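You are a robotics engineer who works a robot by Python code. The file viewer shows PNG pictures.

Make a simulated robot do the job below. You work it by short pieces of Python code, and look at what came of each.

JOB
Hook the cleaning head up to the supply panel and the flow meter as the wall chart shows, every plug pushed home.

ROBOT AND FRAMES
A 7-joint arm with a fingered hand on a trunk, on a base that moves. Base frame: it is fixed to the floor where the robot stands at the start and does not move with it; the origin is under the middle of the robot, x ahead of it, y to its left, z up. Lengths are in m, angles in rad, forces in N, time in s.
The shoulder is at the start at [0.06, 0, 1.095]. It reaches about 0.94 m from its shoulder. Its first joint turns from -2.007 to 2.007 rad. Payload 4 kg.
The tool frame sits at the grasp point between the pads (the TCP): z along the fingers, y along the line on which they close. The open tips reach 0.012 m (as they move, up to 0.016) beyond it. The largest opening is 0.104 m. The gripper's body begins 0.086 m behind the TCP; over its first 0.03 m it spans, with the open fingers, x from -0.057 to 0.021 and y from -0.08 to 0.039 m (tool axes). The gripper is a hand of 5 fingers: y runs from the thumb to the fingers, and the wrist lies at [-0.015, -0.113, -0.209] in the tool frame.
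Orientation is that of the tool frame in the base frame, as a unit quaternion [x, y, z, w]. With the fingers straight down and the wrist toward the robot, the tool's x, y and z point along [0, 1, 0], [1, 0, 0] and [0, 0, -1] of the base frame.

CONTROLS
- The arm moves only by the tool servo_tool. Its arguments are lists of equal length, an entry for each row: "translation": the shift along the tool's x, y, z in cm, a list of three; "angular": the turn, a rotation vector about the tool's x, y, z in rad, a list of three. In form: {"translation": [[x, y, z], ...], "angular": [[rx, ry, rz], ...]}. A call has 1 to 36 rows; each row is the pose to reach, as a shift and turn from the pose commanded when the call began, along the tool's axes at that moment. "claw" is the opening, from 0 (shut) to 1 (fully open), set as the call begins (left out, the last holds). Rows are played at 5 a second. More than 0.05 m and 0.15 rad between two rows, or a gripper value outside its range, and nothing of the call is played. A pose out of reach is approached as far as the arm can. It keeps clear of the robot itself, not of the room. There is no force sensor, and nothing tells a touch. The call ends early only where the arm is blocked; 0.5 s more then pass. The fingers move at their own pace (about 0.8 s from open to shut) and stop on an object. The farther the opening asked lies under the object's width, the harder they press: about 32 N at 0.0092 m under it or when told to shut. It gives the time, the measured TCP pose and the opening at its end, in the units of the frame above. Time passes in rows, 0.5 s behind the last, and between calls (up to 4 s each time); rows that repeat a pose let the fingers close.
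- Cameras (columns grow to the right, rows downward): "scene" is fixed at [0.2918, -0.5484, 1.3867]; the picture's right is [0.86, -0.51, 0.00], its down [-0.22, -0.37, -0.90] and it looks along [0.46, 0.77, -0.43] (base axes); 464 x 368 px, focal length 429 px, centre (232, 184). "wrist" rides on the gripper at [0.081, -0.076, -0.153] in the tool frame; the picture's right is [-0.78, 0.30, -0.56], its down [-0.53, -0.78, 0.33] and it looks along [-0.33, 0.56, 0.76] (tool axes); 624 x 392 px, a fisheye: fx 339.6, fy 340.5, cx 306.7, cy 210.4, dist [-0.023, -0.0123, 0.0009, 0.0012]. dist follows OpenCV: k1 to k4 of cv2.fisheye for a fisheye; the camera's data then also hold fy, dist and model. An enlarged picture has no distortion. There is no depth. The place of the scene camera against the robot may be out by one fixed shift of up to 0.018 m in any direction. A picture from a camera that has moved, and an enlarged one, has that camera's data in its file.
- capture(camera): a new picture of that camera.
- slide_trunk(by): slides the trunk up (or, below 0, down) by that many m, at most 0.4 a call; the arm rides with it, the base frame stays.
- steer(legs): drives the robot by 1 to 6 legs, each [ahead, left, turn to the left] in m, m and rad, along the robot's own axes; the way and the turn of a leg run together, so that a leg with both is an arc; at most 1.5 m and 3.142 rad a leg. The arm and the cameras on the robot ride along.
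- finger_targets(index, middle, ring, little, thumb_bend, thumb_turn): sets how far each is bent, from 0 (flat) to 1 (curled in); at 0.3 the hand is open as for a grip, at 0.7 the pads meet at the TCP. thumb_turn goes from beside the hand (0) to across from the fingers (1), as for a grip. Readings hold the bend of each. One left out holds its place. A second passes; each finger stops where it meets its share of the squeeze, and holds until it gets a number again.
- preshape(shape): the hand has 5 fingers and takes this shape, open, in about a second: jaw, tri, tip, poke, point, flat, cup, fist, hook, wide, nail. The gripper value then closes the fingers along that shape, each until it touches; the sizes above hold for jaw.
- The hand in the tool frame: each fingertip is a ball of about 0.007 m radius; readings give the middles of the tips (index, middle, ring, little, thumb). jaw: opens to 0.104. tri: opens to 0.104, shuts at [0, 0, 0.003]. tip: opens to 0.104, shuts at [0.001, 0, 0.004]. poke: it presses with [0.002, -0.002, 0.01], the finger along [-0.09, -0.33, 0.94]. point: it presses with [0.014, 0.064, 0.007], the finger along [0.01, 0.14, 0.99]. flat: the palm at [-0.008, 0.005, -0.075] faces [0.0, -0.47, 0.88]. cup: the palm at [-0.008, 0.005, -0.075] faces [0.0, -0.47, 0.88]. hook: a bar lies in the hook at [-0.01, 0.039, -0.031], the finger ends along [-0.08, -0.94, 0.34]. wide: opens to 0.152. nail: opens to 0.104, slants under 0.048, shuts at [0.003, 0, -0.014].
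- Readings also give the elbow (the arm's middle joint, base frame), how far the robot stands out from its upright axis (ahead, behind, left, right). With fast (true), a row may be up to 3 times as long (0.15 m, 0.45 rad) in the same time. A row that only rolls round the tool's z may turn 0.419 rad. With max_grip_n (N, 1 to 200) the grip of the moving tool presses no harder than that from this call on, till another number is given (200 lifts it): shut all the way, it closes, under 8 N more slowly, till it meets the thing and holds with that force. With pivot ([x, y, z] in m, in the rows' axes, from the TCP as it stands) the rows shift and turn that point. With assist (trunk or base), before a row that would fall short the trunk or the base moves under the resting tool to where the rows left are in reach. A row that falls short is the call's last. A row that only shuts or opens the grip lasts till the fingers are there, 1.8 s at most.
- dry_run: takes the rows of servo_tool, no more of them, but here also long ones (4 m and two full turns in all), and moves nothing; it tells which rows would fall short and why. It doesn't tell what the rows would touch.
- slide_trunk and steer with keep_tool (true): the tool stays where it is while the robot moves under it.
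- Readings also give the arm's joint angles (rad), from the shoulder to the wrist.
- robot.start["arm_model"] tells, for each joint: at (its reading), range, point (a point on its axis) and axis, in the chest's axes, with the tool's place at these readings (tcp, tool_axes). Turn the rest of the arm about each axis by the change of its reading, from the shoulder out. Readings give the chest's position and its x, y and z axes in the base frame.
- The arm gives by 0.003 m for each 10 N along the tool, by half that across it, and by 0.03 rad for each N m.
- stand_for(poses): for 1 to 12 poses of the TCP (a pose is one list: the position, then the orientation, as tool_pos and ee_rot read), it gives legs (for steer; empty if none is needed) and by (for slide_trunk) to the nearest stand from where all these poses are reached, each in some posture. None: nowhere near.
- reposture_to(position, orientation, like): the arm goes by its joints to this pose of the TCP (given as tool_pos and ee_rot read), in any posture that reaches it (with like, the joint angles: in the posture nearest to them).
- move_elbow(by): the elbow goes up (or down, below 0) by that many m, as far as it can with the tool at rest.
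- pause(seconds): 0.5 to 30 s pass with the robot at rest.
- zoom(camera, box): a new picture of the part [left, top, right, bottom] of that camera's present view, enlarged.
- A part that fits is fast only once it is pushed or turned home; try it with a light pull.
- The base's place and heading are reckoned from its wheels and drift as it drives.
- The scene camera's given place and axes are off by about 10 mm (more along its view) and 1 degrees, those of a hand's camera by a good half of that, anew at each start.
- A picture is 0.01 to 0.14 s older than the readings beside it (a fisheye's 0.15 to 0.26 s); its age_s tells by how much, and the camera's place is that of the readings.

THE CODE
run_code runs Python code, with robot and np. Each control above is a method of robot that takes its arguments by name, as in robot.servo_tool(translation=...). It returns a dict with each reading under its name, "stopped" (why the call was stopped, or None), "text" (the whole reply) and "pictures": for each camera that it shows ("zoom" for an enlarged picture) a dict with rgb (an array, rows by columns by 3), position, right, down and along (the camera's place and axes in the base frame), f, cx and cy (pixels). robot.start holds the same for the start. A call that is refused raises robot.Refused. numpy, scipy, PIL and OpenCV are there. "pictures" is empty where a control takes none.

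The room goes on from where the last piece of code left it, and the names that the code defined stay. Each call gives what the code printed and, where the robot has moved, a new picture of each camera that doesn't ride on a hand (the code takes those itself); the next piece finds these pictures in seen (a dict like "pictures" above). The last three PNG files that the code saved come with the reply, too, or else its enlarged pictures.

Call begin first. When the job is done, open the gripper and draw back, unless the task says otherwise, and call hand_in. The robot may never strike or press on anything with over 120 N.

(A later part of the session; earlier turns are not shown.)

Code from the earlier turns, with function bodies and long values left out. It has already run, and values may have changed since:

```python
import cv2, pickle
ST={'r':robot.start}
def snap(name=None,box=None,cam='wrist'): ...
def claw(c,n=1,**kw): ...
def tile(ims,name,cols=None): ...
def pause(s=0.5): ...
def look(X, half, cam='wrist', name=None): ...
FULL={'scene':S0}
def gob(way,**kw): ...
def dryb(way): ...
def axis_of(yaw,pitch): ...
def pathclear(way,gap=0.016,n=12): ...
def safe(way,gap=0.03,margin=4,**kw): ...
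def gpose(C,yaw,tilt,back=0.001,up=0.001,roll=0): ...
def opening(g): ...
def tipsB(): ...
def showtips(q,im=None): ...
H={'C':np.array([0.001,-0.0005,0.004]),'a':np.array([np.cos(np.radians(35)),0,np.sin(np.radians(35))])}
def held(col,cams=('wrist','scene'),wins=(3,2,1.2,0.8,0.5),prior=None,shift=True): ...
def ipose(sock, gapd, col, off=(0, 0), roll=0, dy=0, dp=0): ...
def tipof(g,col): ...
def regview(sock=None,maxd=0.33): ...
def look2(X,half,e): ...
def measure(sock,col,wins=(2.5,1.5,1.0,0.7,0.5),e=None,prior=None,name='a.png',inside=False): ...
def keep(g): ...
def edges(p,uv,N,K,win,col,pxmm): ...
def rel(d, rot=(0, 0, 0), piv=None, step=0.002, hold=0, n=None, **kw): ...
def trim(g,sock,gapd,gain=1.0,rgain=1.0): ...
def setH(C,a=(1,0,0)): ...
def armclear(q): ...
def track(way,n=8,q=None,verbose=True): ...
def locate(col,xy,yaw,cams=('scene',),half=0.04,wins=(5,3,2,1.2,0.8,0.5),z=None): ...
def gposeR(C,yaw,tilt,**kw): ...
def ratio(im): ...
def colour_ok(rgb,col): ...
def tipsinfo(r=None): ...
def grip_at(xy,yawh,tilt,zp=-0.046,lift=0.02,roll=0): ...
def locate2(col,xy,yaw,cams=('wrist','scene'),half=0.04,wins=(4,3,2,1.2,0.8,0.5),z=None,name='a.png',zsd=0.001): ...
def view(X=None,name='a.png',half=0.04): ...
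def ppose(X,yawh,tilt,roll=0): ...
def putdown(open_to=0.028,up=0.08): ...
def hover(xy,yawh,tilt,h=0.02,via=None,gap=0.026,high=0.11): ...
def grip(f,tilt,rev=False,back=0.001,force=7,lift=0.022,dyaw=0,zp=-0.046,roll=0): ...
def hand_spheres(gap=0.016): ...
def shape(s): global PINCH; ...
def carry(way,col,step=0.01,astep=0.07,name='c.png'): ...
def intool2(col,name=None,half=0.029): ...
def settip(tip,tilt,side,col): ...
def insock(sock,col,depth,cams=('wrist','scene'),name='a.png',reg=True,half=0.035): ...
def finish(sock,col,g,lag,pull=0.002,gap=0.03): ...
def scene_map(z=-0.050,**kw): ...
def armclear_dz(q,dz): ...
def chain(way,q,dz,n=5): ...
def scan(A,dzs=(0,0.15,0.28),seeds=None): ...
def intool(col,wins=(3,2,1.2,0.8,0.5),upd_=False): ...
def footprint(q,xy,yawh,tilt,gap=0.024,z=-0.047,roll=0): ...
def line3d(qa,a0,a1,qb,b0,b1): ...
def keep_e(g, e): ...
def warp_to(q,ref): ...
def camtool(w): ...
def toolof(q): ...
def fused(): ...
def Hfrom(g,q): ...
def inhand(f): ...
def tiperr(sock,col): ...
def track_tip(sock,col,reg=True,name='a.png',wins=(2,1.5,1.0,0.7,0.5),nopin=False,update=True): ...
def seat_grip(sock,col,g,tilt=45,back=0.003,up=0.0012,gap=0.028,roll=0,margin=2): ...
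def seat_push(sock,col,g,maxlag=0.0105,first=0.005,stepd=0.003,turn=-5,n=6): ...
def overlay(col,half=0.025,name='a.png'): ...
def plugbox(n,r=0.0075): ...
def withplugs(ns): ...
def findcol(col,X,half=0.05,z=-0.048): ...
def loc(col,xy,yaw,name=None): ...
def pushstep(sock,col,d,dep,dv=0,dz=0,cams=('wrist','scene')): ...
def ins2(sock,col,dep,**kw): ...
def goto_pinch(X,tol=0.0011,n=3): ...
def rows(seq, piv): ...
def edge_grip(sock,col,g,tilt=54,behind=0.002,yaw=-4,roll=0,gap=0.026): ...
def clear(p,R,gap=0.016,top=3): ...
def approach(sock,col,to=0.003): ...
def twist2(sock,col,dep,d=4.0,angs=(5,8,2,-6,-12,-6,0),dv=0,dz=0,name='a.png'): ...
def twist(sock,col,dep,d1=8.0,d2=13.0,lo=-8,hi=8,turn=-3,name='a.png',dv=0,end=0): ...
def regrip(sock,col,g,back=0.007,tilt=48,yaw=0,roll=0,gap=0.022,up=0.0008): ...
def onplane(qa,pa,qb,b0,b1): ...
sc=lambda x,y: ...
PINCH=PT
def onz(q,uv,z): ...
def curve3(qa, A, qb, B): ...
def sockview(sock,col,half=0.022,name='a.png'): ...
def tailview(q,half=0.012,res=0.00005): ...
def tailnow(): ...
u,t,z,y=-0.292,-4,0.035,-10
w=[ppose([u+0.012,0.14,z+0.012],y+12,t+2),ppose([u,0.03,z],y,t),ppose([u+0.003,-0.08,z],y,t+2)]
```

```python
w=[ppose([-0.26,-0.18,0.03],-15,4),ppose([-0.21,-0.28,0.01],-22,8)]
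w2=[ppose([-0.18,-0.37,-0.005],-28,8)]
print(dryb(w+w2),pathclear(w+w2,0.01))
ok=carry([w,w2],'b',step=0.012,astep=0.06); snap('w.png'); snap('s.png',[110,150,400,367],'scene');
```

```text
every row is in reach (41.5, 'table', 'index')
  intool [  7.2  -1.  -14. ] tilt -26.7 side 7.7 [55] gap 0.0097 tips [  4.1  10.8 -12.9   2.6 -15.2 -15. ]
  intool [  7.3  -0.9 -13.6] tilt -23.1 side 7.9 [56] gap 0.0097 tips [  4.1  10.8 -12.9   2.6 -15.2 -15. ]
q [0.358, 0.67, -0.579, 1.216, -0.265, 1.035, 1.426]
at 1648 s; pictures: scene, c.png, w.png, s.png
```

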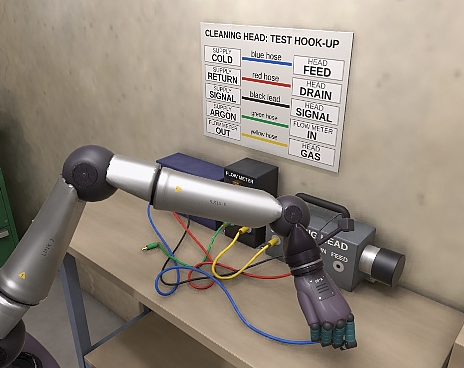

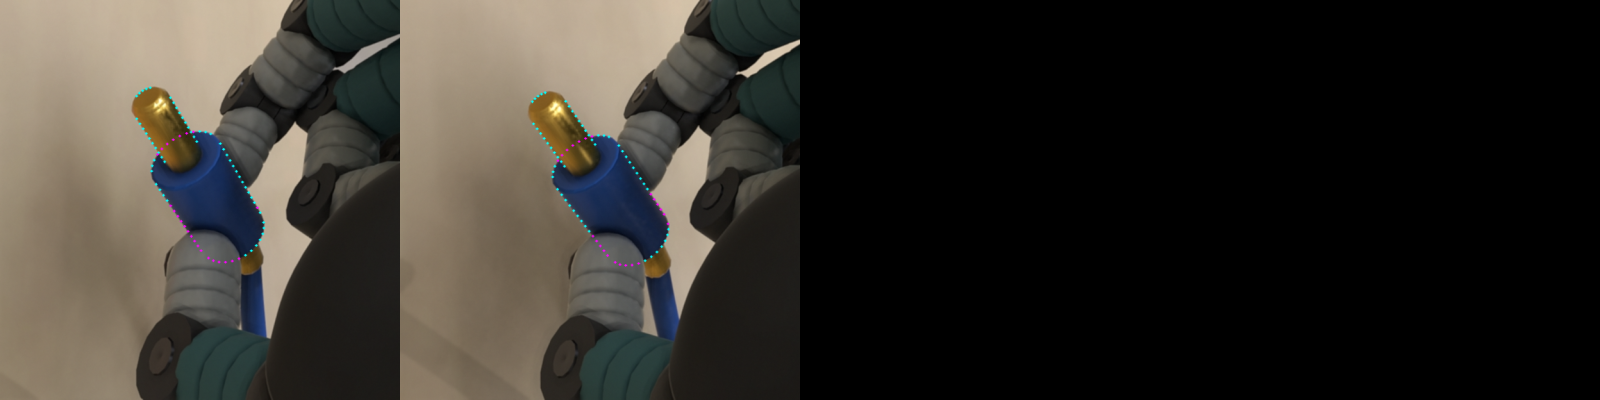

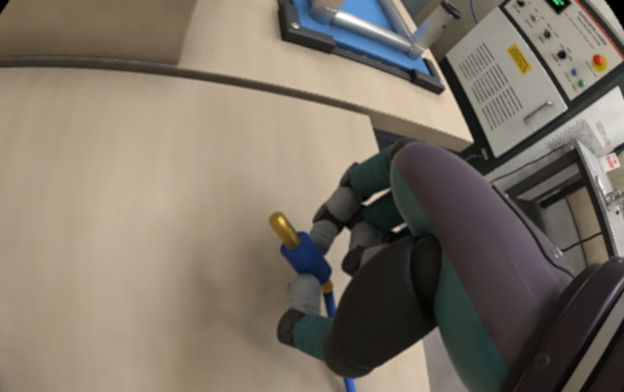

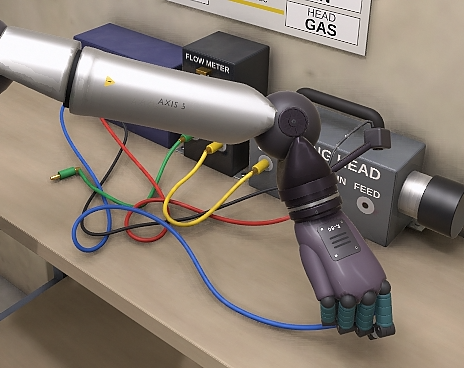

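```python
w=[ppose([-0.15,-0.315,-0.01],-20,17),ppose([-0.14,-0.30,-0.028],-20,19)]
safe(w,gap=0.01,step=0.008,astep=0.06); 
pp,RR=fused(); z=(pp+RR@PINCH)[2]; print(z)
rel([0,0,-0.0455-z],step=0.002); pause(0.5); pp,RR=fused(); print(pp+RR@PINCH,tipsinfo())
FULL['wrist']=snap('w.png'); q=look(pp+RR@PINCH,0.04,'wrist','a.png'); snap('s.png',[110,150,400,367],'scene');
```

```text
at [-0.1396 -0.3011 -0.0428] err [-1.5 -0.1 -0.1] [ 0.11  0.2  -0.32] gap 0.0106 q [0.134, 0.553, -0.63, 1.522, -0.353, 0.717, 1.637]
-0.0280576647558742
moved [ -1.1  -0.3 -17.1] asked [  0.    0.  -17.4] rot [-0.1  0.2 -0. ] gap 0.0106 [  4.3   9.7 -12.7   4.2 -16.3 -13.9]
[-0.1408 -0.3003 -0.0459] gap 0.0106 tips [  4.3   9.7 -12.7   4.2 -16.3 -13.9]
at 1655 s; pictures: scene, w.png, a.png, s.png
```

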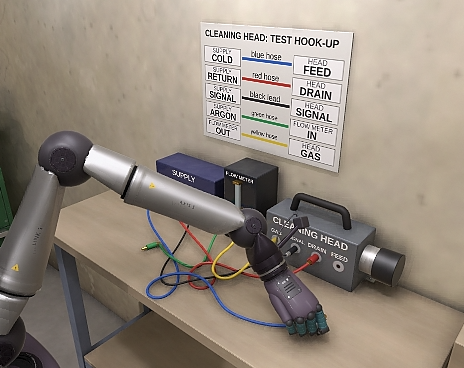

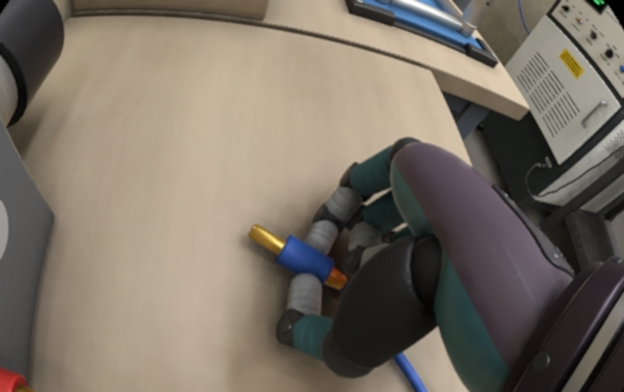

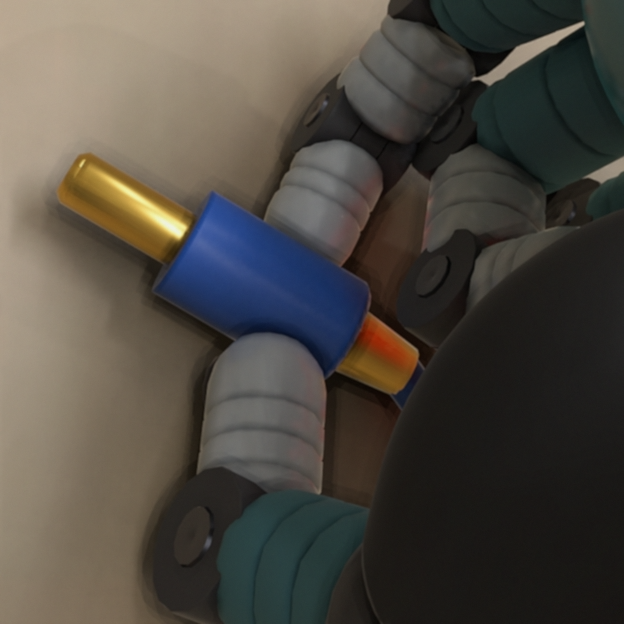

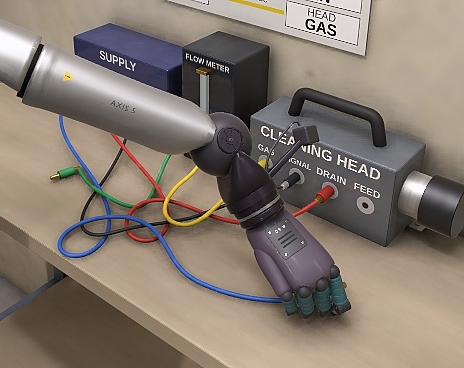

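```python
claw(opening(0.0185),4,max_grip_n=200); pause(0.5); pp,RR=fused(); X=pp+RR@PINCH; print(X,tipsinfo())
f=locate2('b',X[:2]+0.005*axis_of(np.radians(-22),0)[:2],-22,cams=('wrist',),half=0.035,name='a.png')
for side in (0,4,8):
  H['C']=np.array([0.0072,-0.001,-0.0122]); H['a']=np.array([np.cos(0.3),np.radians(side),np.sin(0.3)]); H['a']/=np.linalg.norm(H['a'])
  for roll in (0,8,15):
    A=ipose('feed',-0.011,'b',roll=roll); print(side,roll,clear(*A,0.0105,3),clear(*A,0.0225,2))
```

```text
[-0.1408 -0.2998 -0.0462] gap 0.0198 tips [  4.1  15.1 -12.6   3.8 -19.4 -16. ]
plug [-0.1327 -0.3039 -0.0466] [-55.5  -0.1] [35] [ 0. -0.]
0 0 [(6.7, 'p_drain', 'thumb'), (17.0, 'head', 'index'), (18.5, 'head', 'thumb')] [(1.0, 'p_drain', 'thumb'), (17.0, 'head', 'index')]
0 8 [(9.2, 'p_drain', 'thumb'), (17.0, 'head', 'index'), (18.5, 'head', 'thumb')] [(4.3, 'p_drain', 'thumb'), (17.0, 'head', 'index')]
0 15 [(12.2, 'p_drain', 'thumb'), (17.0, 'head', 'index'), (18.5, 'head', 'thumb')] [(8.2, 'p_drain', 'thumb'), (17.0, 'head', 'index')]
4 0 [(7.6, 'p_drain', 'thumb'), (14.8, 'head', 'index'), (19.7, 'nozzle', 'index')] [(2.1, 'p_drain', 'thumb'), (14.4, 'head', 'index')]
4 8 [(10.0, 'p_drain', 'thumb'), (14.8, 'head', 'index'), (19.6, 'nozzle', 'index')] [(5.2, 'p_drain', 'thumb'), (14.4, 'head', 'index')]
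4 15 [(12.8, 'p_drain', 'thumb'), (14.8, 'head', 'index'), (19.6, 'nozzle', 'index')] [(8.9, 'p_drain', 'thumb'), (14.4, 'head', 'index')]
8 0 [(8.8, 'p_drain', 'thumb'), (12.6, 'head', 'index'), (17.3, 'nozzle', 'index')] [(3.8, 'p_drain', 'thumb'), (11.8, 'head', 'index')]
8 8 [(11.1, 'p_drain', 'thumb'), (12.6, 'head', 'index'), (17.3, 'nozzle', 'index')] [(6.7, 'p_drain', 'thumb'), (11.8, 'head', 'index')]
8 15 [(12.6, 'head', 'index'), (13.8, 'p_drain', 'thumb'), (17.2, 'nozzle', 'index')] [(10.1, 'p_drain', 'thumb'), (11.8, 'head', 'index')]
at 1657 s; pictures: scene, a.png
```

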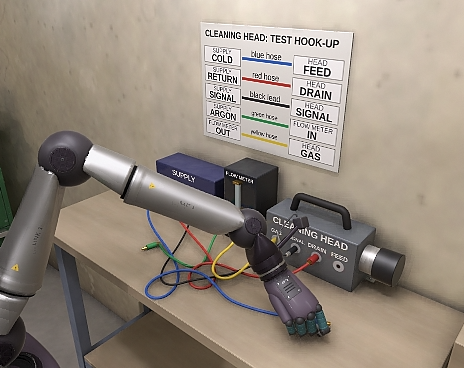

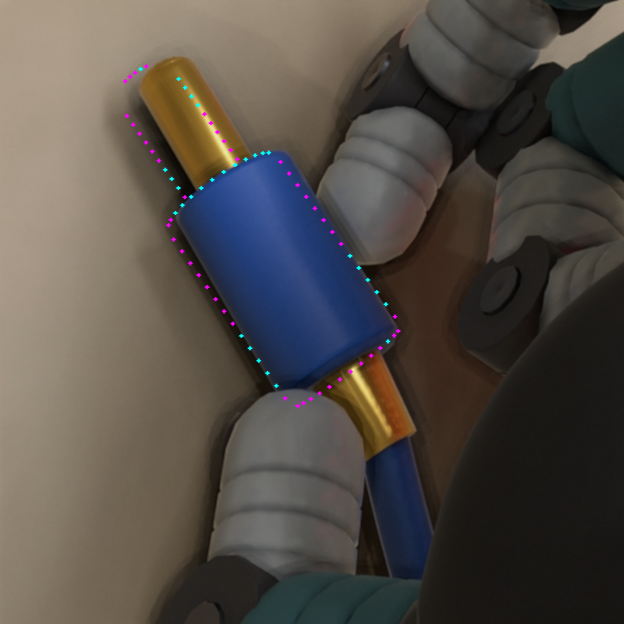

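```python
claw(opening(0.028),3); rel([0,0,0.025],step=0.006)
safe([ppose([-0.135,-0.303,-0.015],-55,19)],gap=0.028,step=0.01); pause(0.6)
snap('w.png'); f=loc('b',np.array([-0.13,-0.307]),-60,name='a.png'); snap('s.png',[110,150,400,367],'scene');
```

```text
moved [ 0.8  0.5 25.6] asked [ 0.  0. 25.] rot [ 0.2 -0.1 -0.1] gap 0.0283 [  2.1  20.6 -13.9   2.  -21.4 -15.6]
at [-0.1357 -0.3057 -0.029 ] err [-1.6 -0.9  0.7] [-0.35 -0.1   0.18] gap 0.0283 q [0.112, 0.777, -0.719, 1.171, -0.244, 1.253, 2.058]
blob [-0.1397 -0.3096] -43.79399286241761
plug [-0.1394 -0.3052 -0.0466] [-72.9  -0. ] [65] [-0.  0.]
at 1662 s; pictures: scene, w.png, a.png, s.png
```

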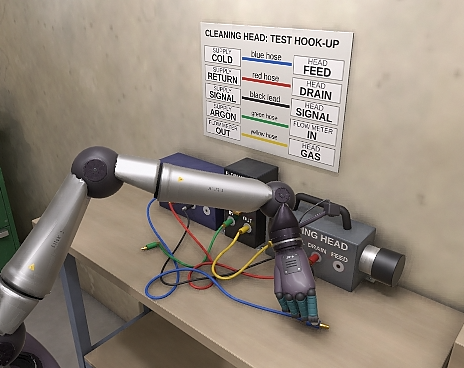

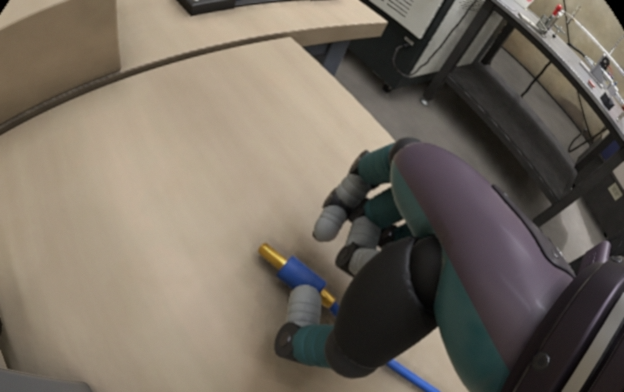

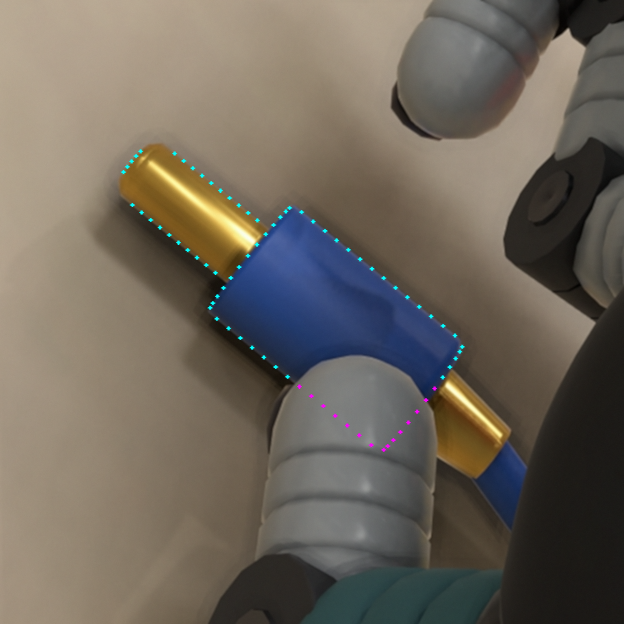

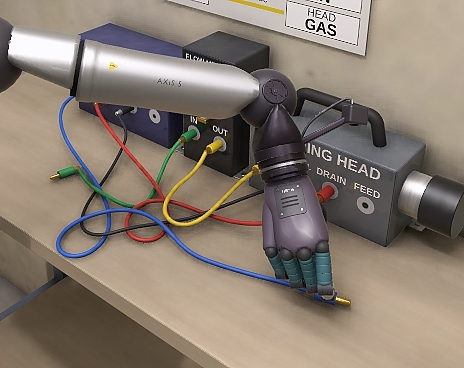

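```python
yw=np.degrees(f['yaw']); xy=f['C'][:2]-0.005*axis_of(f['yaw'],0)[:2]
A=ppose(np.r_[xy,-0.047],yw+6,19); print(clear(*A,0.028,8))
safe([(A[0]+[0,0,0.02],A[1])],gap=0.028,step=0.01); pause(0.5)
f=locate2('b',f['C'][:2],yw,cams=('wrist',),half=0.035,name=None)
grip(f,19,back=0.005,force=9,lift=0,dyaw=6,zp=-0.047)
f2=locate2('b',f['C'][:2],yw,cams=('wrist',),half=0.035,name='b.png')
p,R=toolof(f2['ims'][0]); H['C'],H['a']=R.T@(f2['C']-p),R.T@f2['a']; print(H, np.degrees(np.arcsin(H['a'][1])))
rel([0,0,0.022],step=0.006); pause(0.5)
g=intool2('b',name='a.png'); print(tipsinfo())
```

```text
[(-0.4, 'table', 'index'), (-0.1, 'table', 'thumb'), (5.3, 'table', 'ring'), (5.5, 'table', 'mid'), (12.0, 'table', 'little'), (41.0, 'head', 'wrist'), (48.9, 'handle', 'wrist'), (51.5, 'head', 'cam')]
at [-0.1386 -0.3042 -0.042 ] err [ 1.7 -1.7 -0.3] [-0.28 -0.32  0.12] gap 0.0283 q [0.138, 0.866, -0.735, 1.063, -0.178, 1.414, 2.196]
plug [-0.1397 -0.3063 -0.0466] [-72.6   0.2] [60] [-0.  0.]
at [-0.1404 -0.3009 -0.0545] err [ 0.3  2.7 -0.8] [ 0.05  0.15 -0.39] gap 0.0283 q [0.136, 0.874, -0.733, 1.082, -0.173, 1.401, 2.204]
moved [ 0.5 -2.7 -6.3] asked [-0.2 -1.6 -8.8] rot [-0.  -0.1  0.1] gap 0.0285 [  2.1  20.6 -13.9   2.4 -20.7 -15.6]
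closed gap 0.0081 tips [  3.5   9.8 -13.1   3.8 -15.5 -15.1] [-0.1412 -0.3042 -0.0608]
plug [-0.1376 -0.3048 -0.0466] [-69.2   0.1] [61] [-0.  0.]
{'C': array([ 0.0062, -0.0024, -0.0127]), 'a': array([0.9451, 0.0417, 0.3241])} 2.3902335445934515
moved [-0.   0.3 20.6] asked [ 0.  0. 22.] rot [ 0.1  0.1 -0.1] gap 0.0099 [  3.2   9.5 -12.8   2.7 -16.9 -14.8]
  intool [  5.7  -3.1 -11.4] tilt 14.1 side 0.9 tip [35.5 -2.7 -3.9] [59, 59]
gap 0.0099 tips [  3.2   9.5 -12.8   2.7 -16.9 -14.8]
at 1669 s; pictures: scene, b.png, a.png
```

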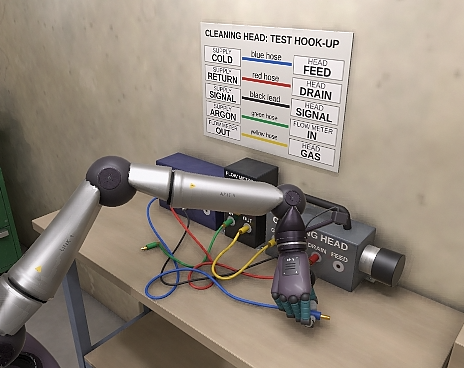

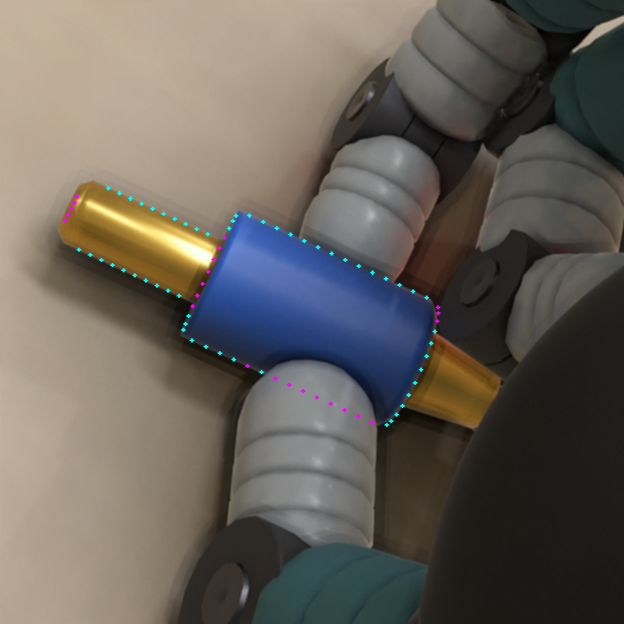

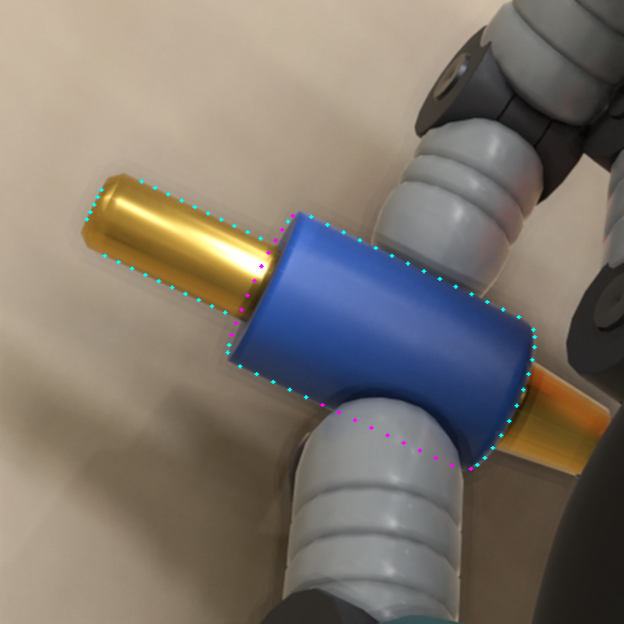

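```python
keep(g)
safe([ppose([-0.105,-0.285,0.0],-42,16,4)],gap=0.01,step=0.008,astep=0.06); pause(0.5)
g=intool2('b'); keep(g)
g=measure('feed','b',wins=(2.0,1.5,1.0,0.7,0.5))
```

```text
at [-0.1031 -0.2841 -0.0149] err [ 0.4  1.3 -0.1] [-0.17 -0.27  0.16] gap 0.0099 q [0.131, 0.717, -0.648, 1.155, -0.208, 1.199, 1.85]
  intool [  5.6  -2.9 -11.2] tilt 11.1 side 1.2 tip [35.7 -2.3 -5.3] [58, 59]
reg ['feed'] [ 0.64 -1.75  0.23 -0.8  -0.41 -0.2 ] 0.01
tip-socket mm [-79.85 -26.94  -1.19] yaw,pitch [-45.1   0.8] [61, 26] sd [0.05 0.04 0.11] [0.2 0.3] | in hand [  7.1  -1.7 -11.4] 15.4 3.4
at 1672 s; pictures: scene, a.png
```

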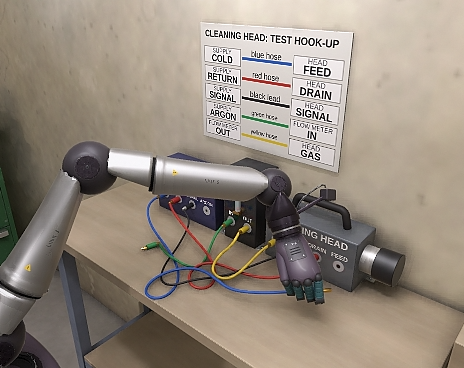

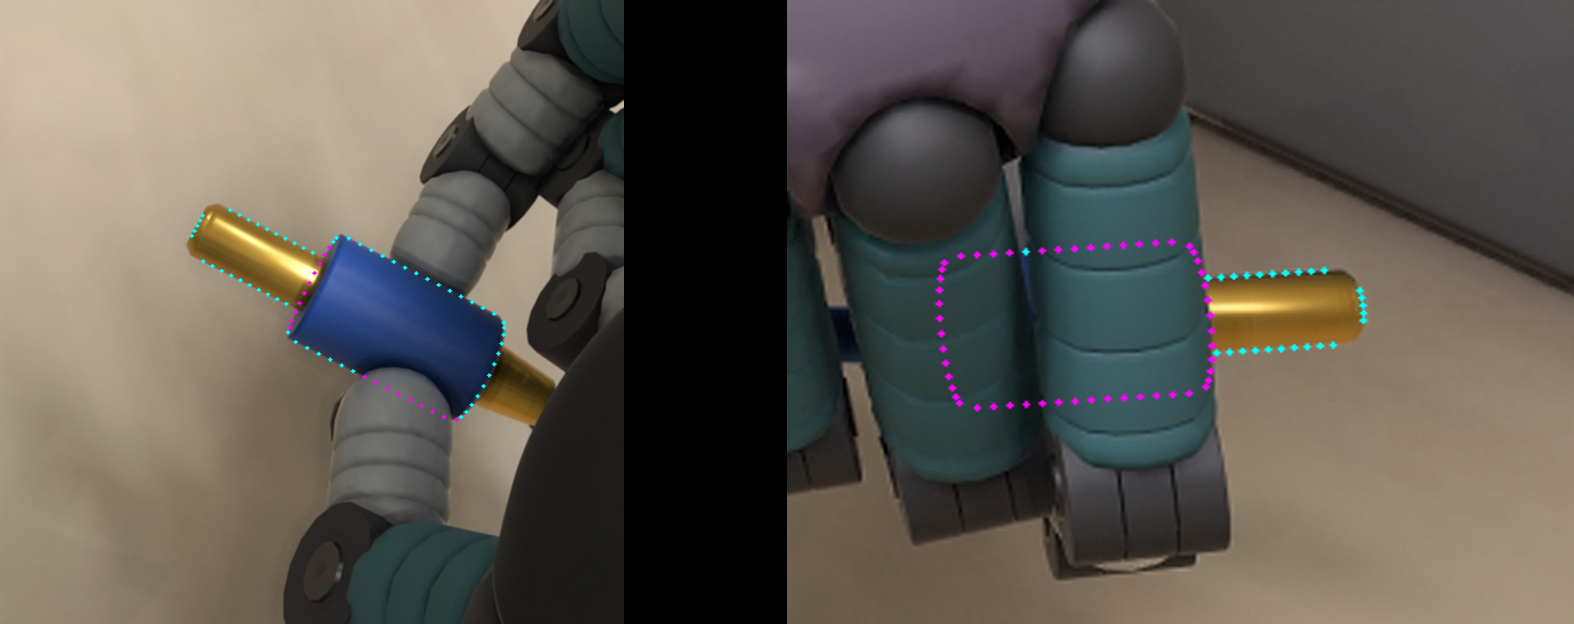

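```python
Hfrom(g,g['ims'][0]); H0={k:v.copy() for k,v in H.items()}
gi0=intool2('b')
print(clear(*ipose('feed',-0.011,'b',roll=10),0.0225,3))
safe([ipose('feed',0.045,'b',roll=8,dy=-12),ipose('feed',0.015,'b',roll=10)],gap=0.01,step=0.009,astep=0.08); pause(0.5)
gi1=intool2('b',name='b.png'); print(gi0.keys())
tt=track_tip('feed','b',update=False); snap('w.png');
```

```text
H [  5.7  -3.1 -11.5] 15.4 3.4
  intool [  5.6  -3.  -11.2] tilt 11.3 side 1.3 tip [35.7 -2.3 -5.2] [59, 57]
[(8.2, 'p_drain', 'thumb'), (13.5, 'head', 'index'), (17.7, 'nozzle', 'index')]
at [-0.0466 -0.2832 -0.0125] err [ 1.3 -1.9  0.5] [ 0.36  0.23 -0.22] gap 0.0103 q [0.41, 0.646, -0.316, 1.138, -0.04, 0.899, 1.026]
  intool [  5.1  -2.2 -11.8] tilt 14.4 side 0.3 tip [34.9 -2.  -4.2] [17, 18]
dict_keys(['C', 'yaw', 'pitch', 'a', 'D', 'sd', 'ov', 'n', 'shift', 'hC', 'ha'])
reg ['feed'] [ 0.18 -0.01  0.03 -0.01 -0.12  0.02] 0.0
tip-socket [-14.7  -3.2   0.1] shift in hand [-0.8  1.3 -0. ] yaw,pitch [0.6 0.2] [17] gap 0.0103 tips [  3.2   9.5 -12.8   2.7 -16.9 -14.8]
at 1681 s; pictures: scene, b.png, a.png, w.png
```

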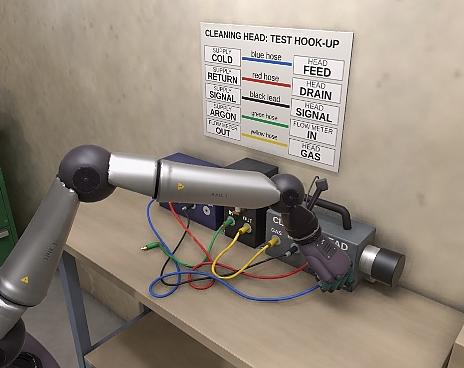

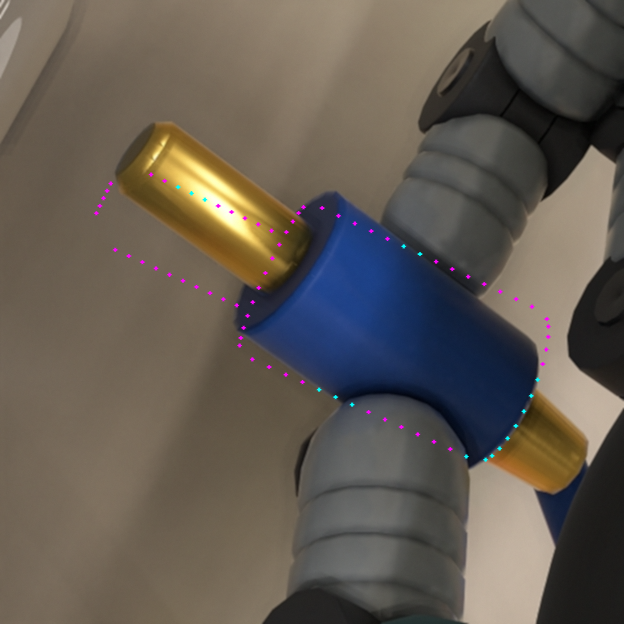

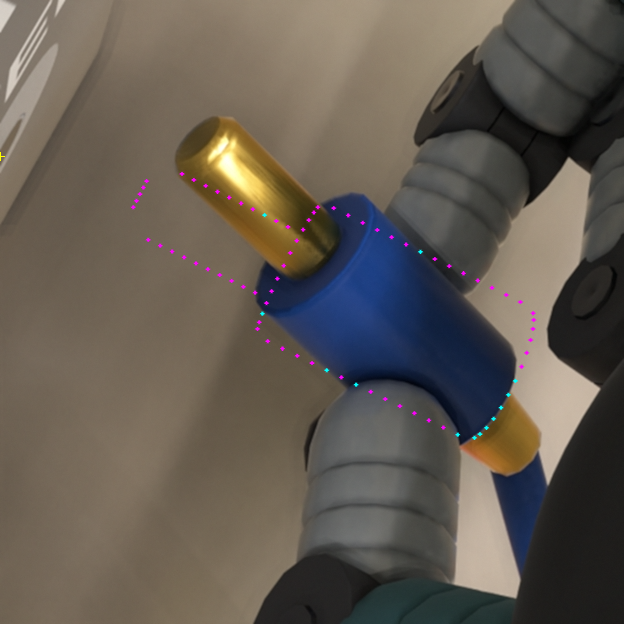

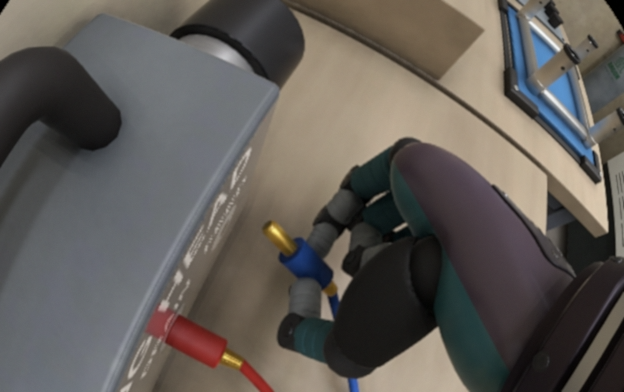

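```python
for tl in (-3,3,8):
  H['C']=np.array([0.011,-0.002,-0.0125]); H['a']=np.array([np.cos(np.radians(tl)),0.04,np.sin(np.radians(tl))]); H['a']/=np.linalg.norm(H['a'])
  for roll in (8,15,22):
    A=ipose('feed',-0.011,'b',roll=roll); print(tl,roll,clear(*A,0.0105,3),clear(*A,0.0225,2))
safe([ppose([-0.085,-0.285,-0.003],-20,16,4),ppose([-0.125,-0.295,-0.026],-55,16)],gap=0.01,step=0.008,astep=0.07); 
pp,RR=fused(); z=(pp+RR@PINCH)[2]
rel([0,0,-0.0458-z],step=0.002); pause(0.5); claw(opening(0.0195),4,max_grip_n=200); pause(0.5); pp,RR=fused(); X=pp+RR@PINCH; print(X,tipsinfo())
f=locate2('b',X[:2]+0.005*axis_of(np.radians(-60),0)[:2],-62,cams=('wrist',),half=0.035,name='a.png'); snap('s.png',[110,150,400,367],'scene');
```

```text
-3 8 [(5.6, 'head', 'thumb'), (5.8, 'head', 'index'), (9.6, 'handle', 'cam')] [(5.6, 'head', 'thumb'), (5.8, 'head', 'index')]
-3 15 [(5.8, 'head', 'thumb'), (6.9, 'head', 'index'), (9.3, 'nozzle', 'index')] [(5.8, 'head', 'thumb'), (6.9, 'head', 'index')]
-3 22 [(5.8, 'head', 'thumb'), (7.6, 'head', 'index'), (9.3, 'nozzle', 'index')] [(5.8, 'head', 'thumb'), (7.6, 'head', 'index')]
3 8 [(11.4, 'p_drain', 'thumb'), (13.1, 'head', 'thumb'), (13.2, 'head', 'index')] [(6.8, 'p_drain', 'thumb'), (13.1, 'head', 'thumb')]
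3 15 [(13.1, 'head', 'thumb'), (14.4, 'head', 'index'), (14.4, 'p_drain', 'thumb')] [(10.5, 'p_drain', 'thumb'), (13.2, 'head', 'thumb')]
3 22 [(13.1, 'head', 'thumb'), (15.6, 'head', 'index'), (15.9, 'nozzle', 'index')] [(13.2, 'head', 'thumb'), (14.6, 'p_drain', 'thumb')]
8 8 [(11.2, 'p_drain', 'thumb'), (18.2, 'head', 'index'), (19.2, 'head', 'thumb')] [(6.5, 'p_drain', 'thumb'), (18.4, 'head', 'index')]
8 15 [(13.9, 'p_drain', 'thumb'), (18.3, 'head', 'index'), (19.2, 'head', 'thumb')] [(10.0, 'p_drain', 'thumb'), (18.4, 'head', 'index')]
8 22 [(17.2, 'p_drain', 'thumb'), (18.3, 'head', 'index'), (19.2, 'head', 'thumb')] [(14.0, 'p_drain', 'thumb'), (18.4, 'head', 'index')]
at [-0.1267 -0.295  -0.0407] err [-2.2  1.3  0.1] [-0.4  -0.11  0.36] gap 0.0102 q [0.119, 0.819, -0.709, 1.121, -0.208, 1.307, 2.028]
moved [  0.5  -0.2 -17.9] asked [  0.   0. -19.] rot [0.2 0.  0. ] gap 0.0101 [  3.2   9.5 -12.8   2.8 -16.9 -15. ]
[-0.1269 -0.2936 -0.0444] gap 0.0200 tips [  3.3  17.  -14.3   2.9 -18.6 -15. ]
plug [-0.1257 -0.2948 -0.0465] [-70.6   0.1] [62] [-0.  0.]
at 1693 s; pictures: scene, a.png, s.png
```

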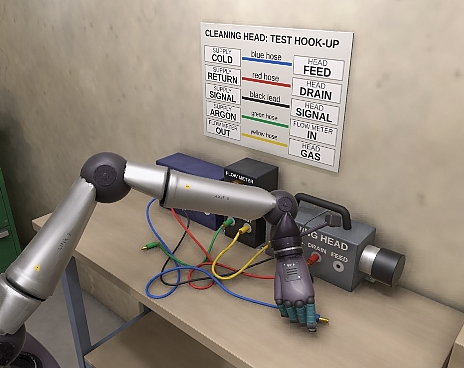

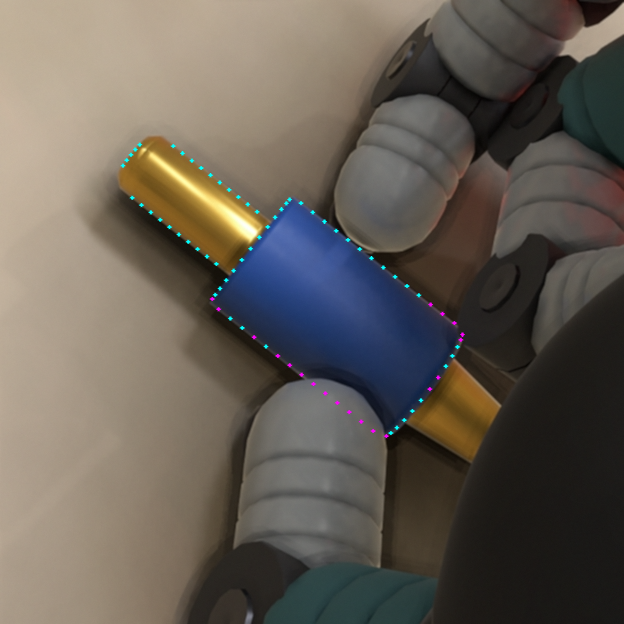

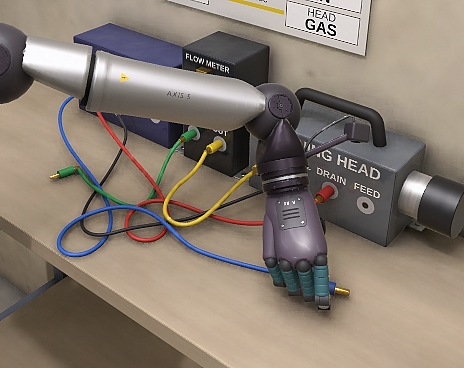

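```python
claw(opening(0.025),3); rel([0,0,0.008],step=0.004)
yw=np.degrees(f['yaw']); xy=f['C'][:2]-0.008*axis_of(f['yaw'],0)[:2]
gob(ppose(np.r_[xy,-0.039],yw+4,10),step=0.006,astep=0.06); pause(0.5)
f=locate2('b',f['C'][:2],yw,cams=('wrist',),half=0.035,name=None)
p,R=toolof(f['ims'][0]); X=p+R@PINCH; d=np.r_[f['C'][:2]-0.008*axis_of(f['yaw'],0)[:2],-0.0475]-X; print('d',d)
rel(d,step=0.003); pause(0.5)
f=locate2('b',f['C'][:2],yw,cams=('wrist',),half=0.035,name=None); p,R=toolof(f['ims'][0]); print('in hand',R.T@(f['C']-p),fused()[0]+R@PINCH)
```

```text
moved [ 2.6 -1.3  6.7] asked [0. 0. 8.] rot [ 0.1  0.1 -0. ] gap 0.0258 [  3.   20.2 -14.2   3.6 -21.5 -15.2]
at [-0.1308 -0.2864 -0.053 ] err [-2.1  0.7  0.9] [ 0.02 -0.11  0.11] gap 0.0258 q [0.204, 0.93, -0.688, 0.916, -0.11, 1.587, 2.087]
plug [-0.1247 -0.2963 -0.0466] [-71.8  -0. ] [55] [ 0. -0.]
d [ 0.0017 -0.0014 -0.0089]
moved [ 2.6  1.1 -8.7] asked [ 1.7 -1.4 -8.9] rot [-0.1  0.2 -0.4] gap 0.026 [  3.   20.2 -14.2   2.8 -20.7 -15. ]
plug [-0.1243 -0.2955 -0.0466] [-71.5   0.1] [55] [-0.  0.]
in hand [ 0.0112  0.0002 -0.0125] [-0.1273 -0.2868 -0.0463]
at 1698 s; pictures: scene, 3613_zoom.png, 3617_zoom.png
```

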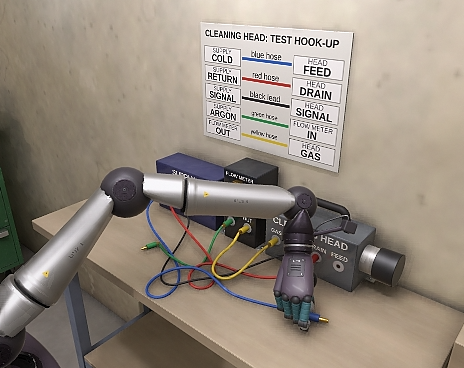

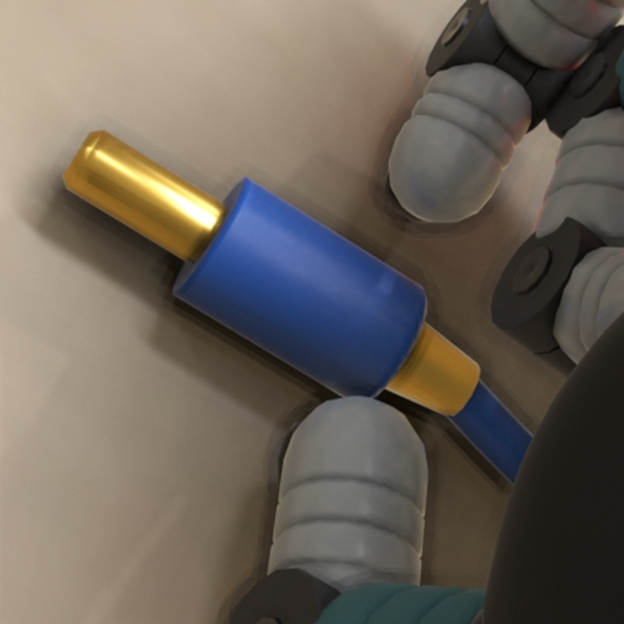

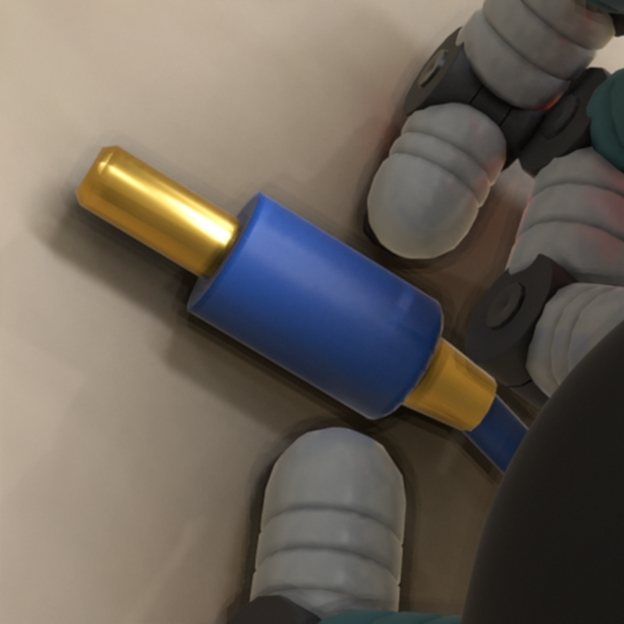

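```python
a_=axis_of(f['yaw'],0); rel(a_*0.001+[0,0,-0.001],n=2)
claw(0,5,max_grip_n=18); print('closed',tipsinfo())
f2=locate2('b',f['C'][:2],yw,cams=('wrist',),half=0.035,name=None)
p,R=toolof(f2['ims'][0]); H['C'],H['a']=R.T@(f2['C']-p),R.T@f2['a']; print(H)
ov=[f2['ov'][0]]
rel([0,0,0.02],step=0.006); pause(0.5); g=intool('b',upd_=True); ov.append(g['ov'][0])
safe([ppose([-0.11,-0.283,0.0],-42,8,6)],gap=0.01,step=0.008,astep=0.07); pause(0.5); g=intool('b',upd_=True); ov.append(g['ov'][0])
pause(2); g=intool('b',upd_=True); ov.append(g['ov'][0])
tile([cv2.resize(o,(480,480),interpolation=cv2.INTER_AREA) for o in ov],'a.png')
```

```text
moved [-0.3 -0.2  0.4] asked [ 0.3 -0.9 -1. ] rot [ 0.  -0.  -0.1] gap 0.0243 [  2.   19.4 -14.8   1.9 -20.2 -14.9]
closed gap 0.0102 tips [  3.4  10.7 -14.    3.5 -13.2 -15.7]
plug [-0.1246 -0.297  -0.0466] [-68.2   0.1] [51] [-0.  0.]
{'C': array([ 0.0108, -0.0002, -0.0127]), 'a': array([0.9848, 0.0228, 0.1724])}
moved [ 0.3 -2.1 17.7] asked [ 0.  0. 20.] rot [ 0.1 -0.1  0. ] gap 0.0098 [  2.   13.  -12.7   3.  -14.2 -15.1]
  intool [ 10.7   0.4 -11.3] tilt 6.7 side 0.8 [57] gap 0.0098 tips [  2.   13.  -12.7   3.  -14.2 -15.1]
at [-0.11   -0.2804 -0.0131] err [-0.3  1.1  1.7] [-0.13 -0.06  0.18] gap 0.0098 q [0.202, 0.754, -0.614, 1.038, -0.148, 1.361, 1.716]
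  intool [ 11.    0.2 -11.1] tilt 4.9 side -0.1 [58] gap 0.0098 tips [  4.1  11.5 -14.1   3.  -14.2 -15.1]
  intool [ 11.    0.2 -11.2] tilt 4.5 side -0.3 [58] gap 0.0098 tips [  4.1  11.5 -14.1   3.  -14.2 -15.1]
at 1707 s; pictures: scene, a.png
```

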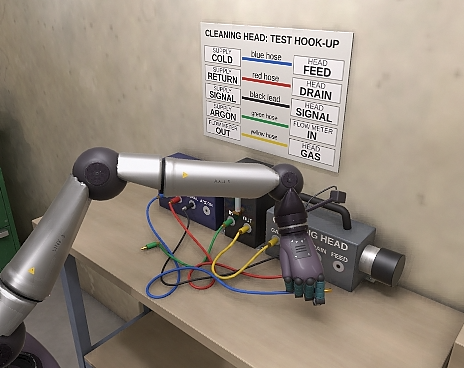

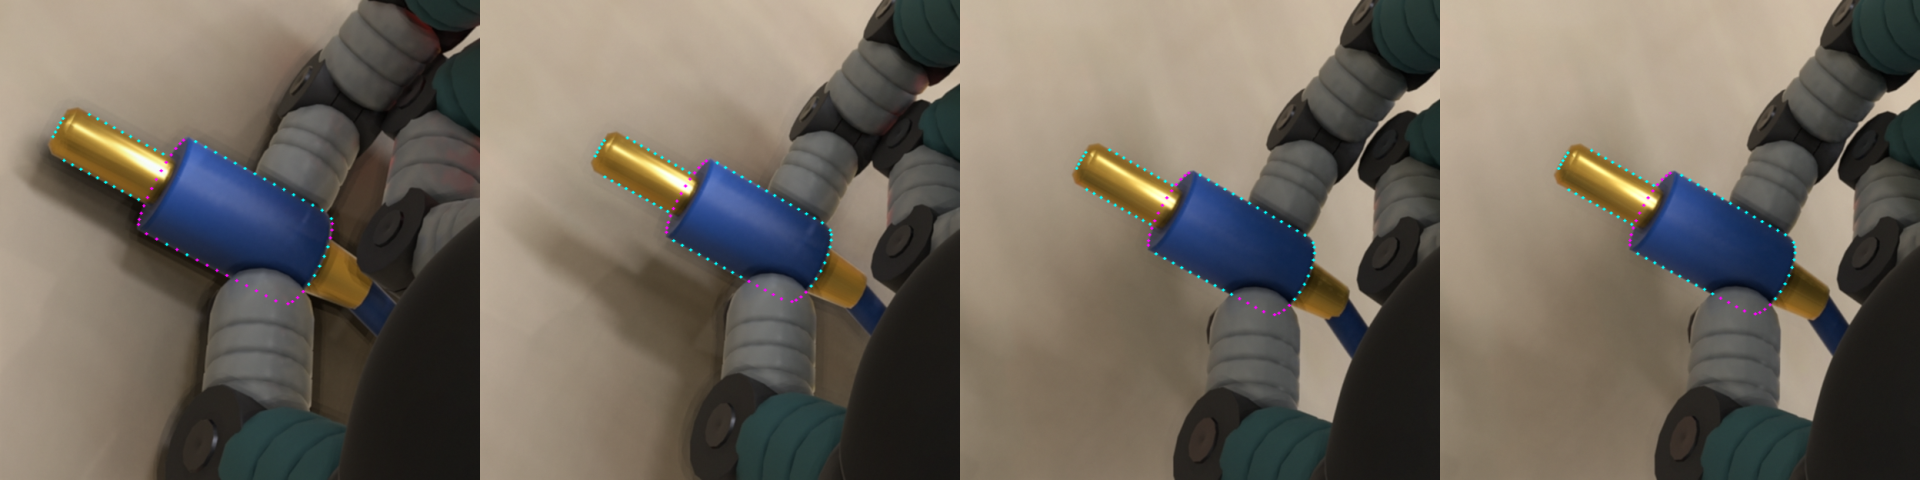

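```python
gi0=intool2('b'); keep(gi0)
g=measure('feed','b',wins=(2.5,2.0,1.5,1.0,0.7,0.5),name='m.png'); Hfrom(g,g['ims'][0]); H0={k:v.copy() for k,v in H.items()}
print(clear(*ipose('feed',-0.011,'b',roll=13),0.0225,3))
safe([ipose('feed',0.045,'b',roll=10,dy=-12),ipose('feed',0.02,'b',roll=13)],gap=0.01,step=0.009,astep=0.08); pause(0.5)
gi1=intool2('b',name='b.png')
tt=track_tip('feed','b',update=False)
```

```text
intool [ 11.1   0.1 -11.4] tilt 3.4 side -0.9 tip [41.7 -0.4 -9.6] [54, 55]
reg ['feed'] [ 0.62 -1.3   0.09 -0.64 -0.37 -0.14] 0.01
tip-socket mm [-81.68 -28.68   0.81] yaw,pitch [-42.1   3.2] [58, 23] sd [0.08 0.06 0.18] [0.2 0.5] | in hand [ 12.4   0.9 -11.7] 4.8 -0.0
H [ 11.2  -0.1 -11.7] 4.9 -0.0
[(8.1, 'p_drain', 'thumb'), (14.8, 'head', 'thumb'), (17.1, 'head', 'index')]
at [-0.0596 -0.2786 -0.013 ] err [ 1.3 -1.1 -0.7] [-0.08 -0.26  0.17] gap 0.0098 q [0.391, 0.73, -0.363, 0.969, -0.054, 1.161, 0.988]
  intool [ 10.5  -0.  -11.2] tilt 4.0 side -7.1 tip [40.9 -3.8 -9.1] [17, 19]
no socket seen
tip-socket [-19.8  -4.3  -0. ] shift in hand [-0.9  2.   0. ] yaw,pitch [-0.4  0.2] [24] gap 0.0098 tips [  4.3  11.2 -13.3   3.  -14.2 -15.1]
at 1713 s; pictures: scene, m.png, b.png, a.png
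```

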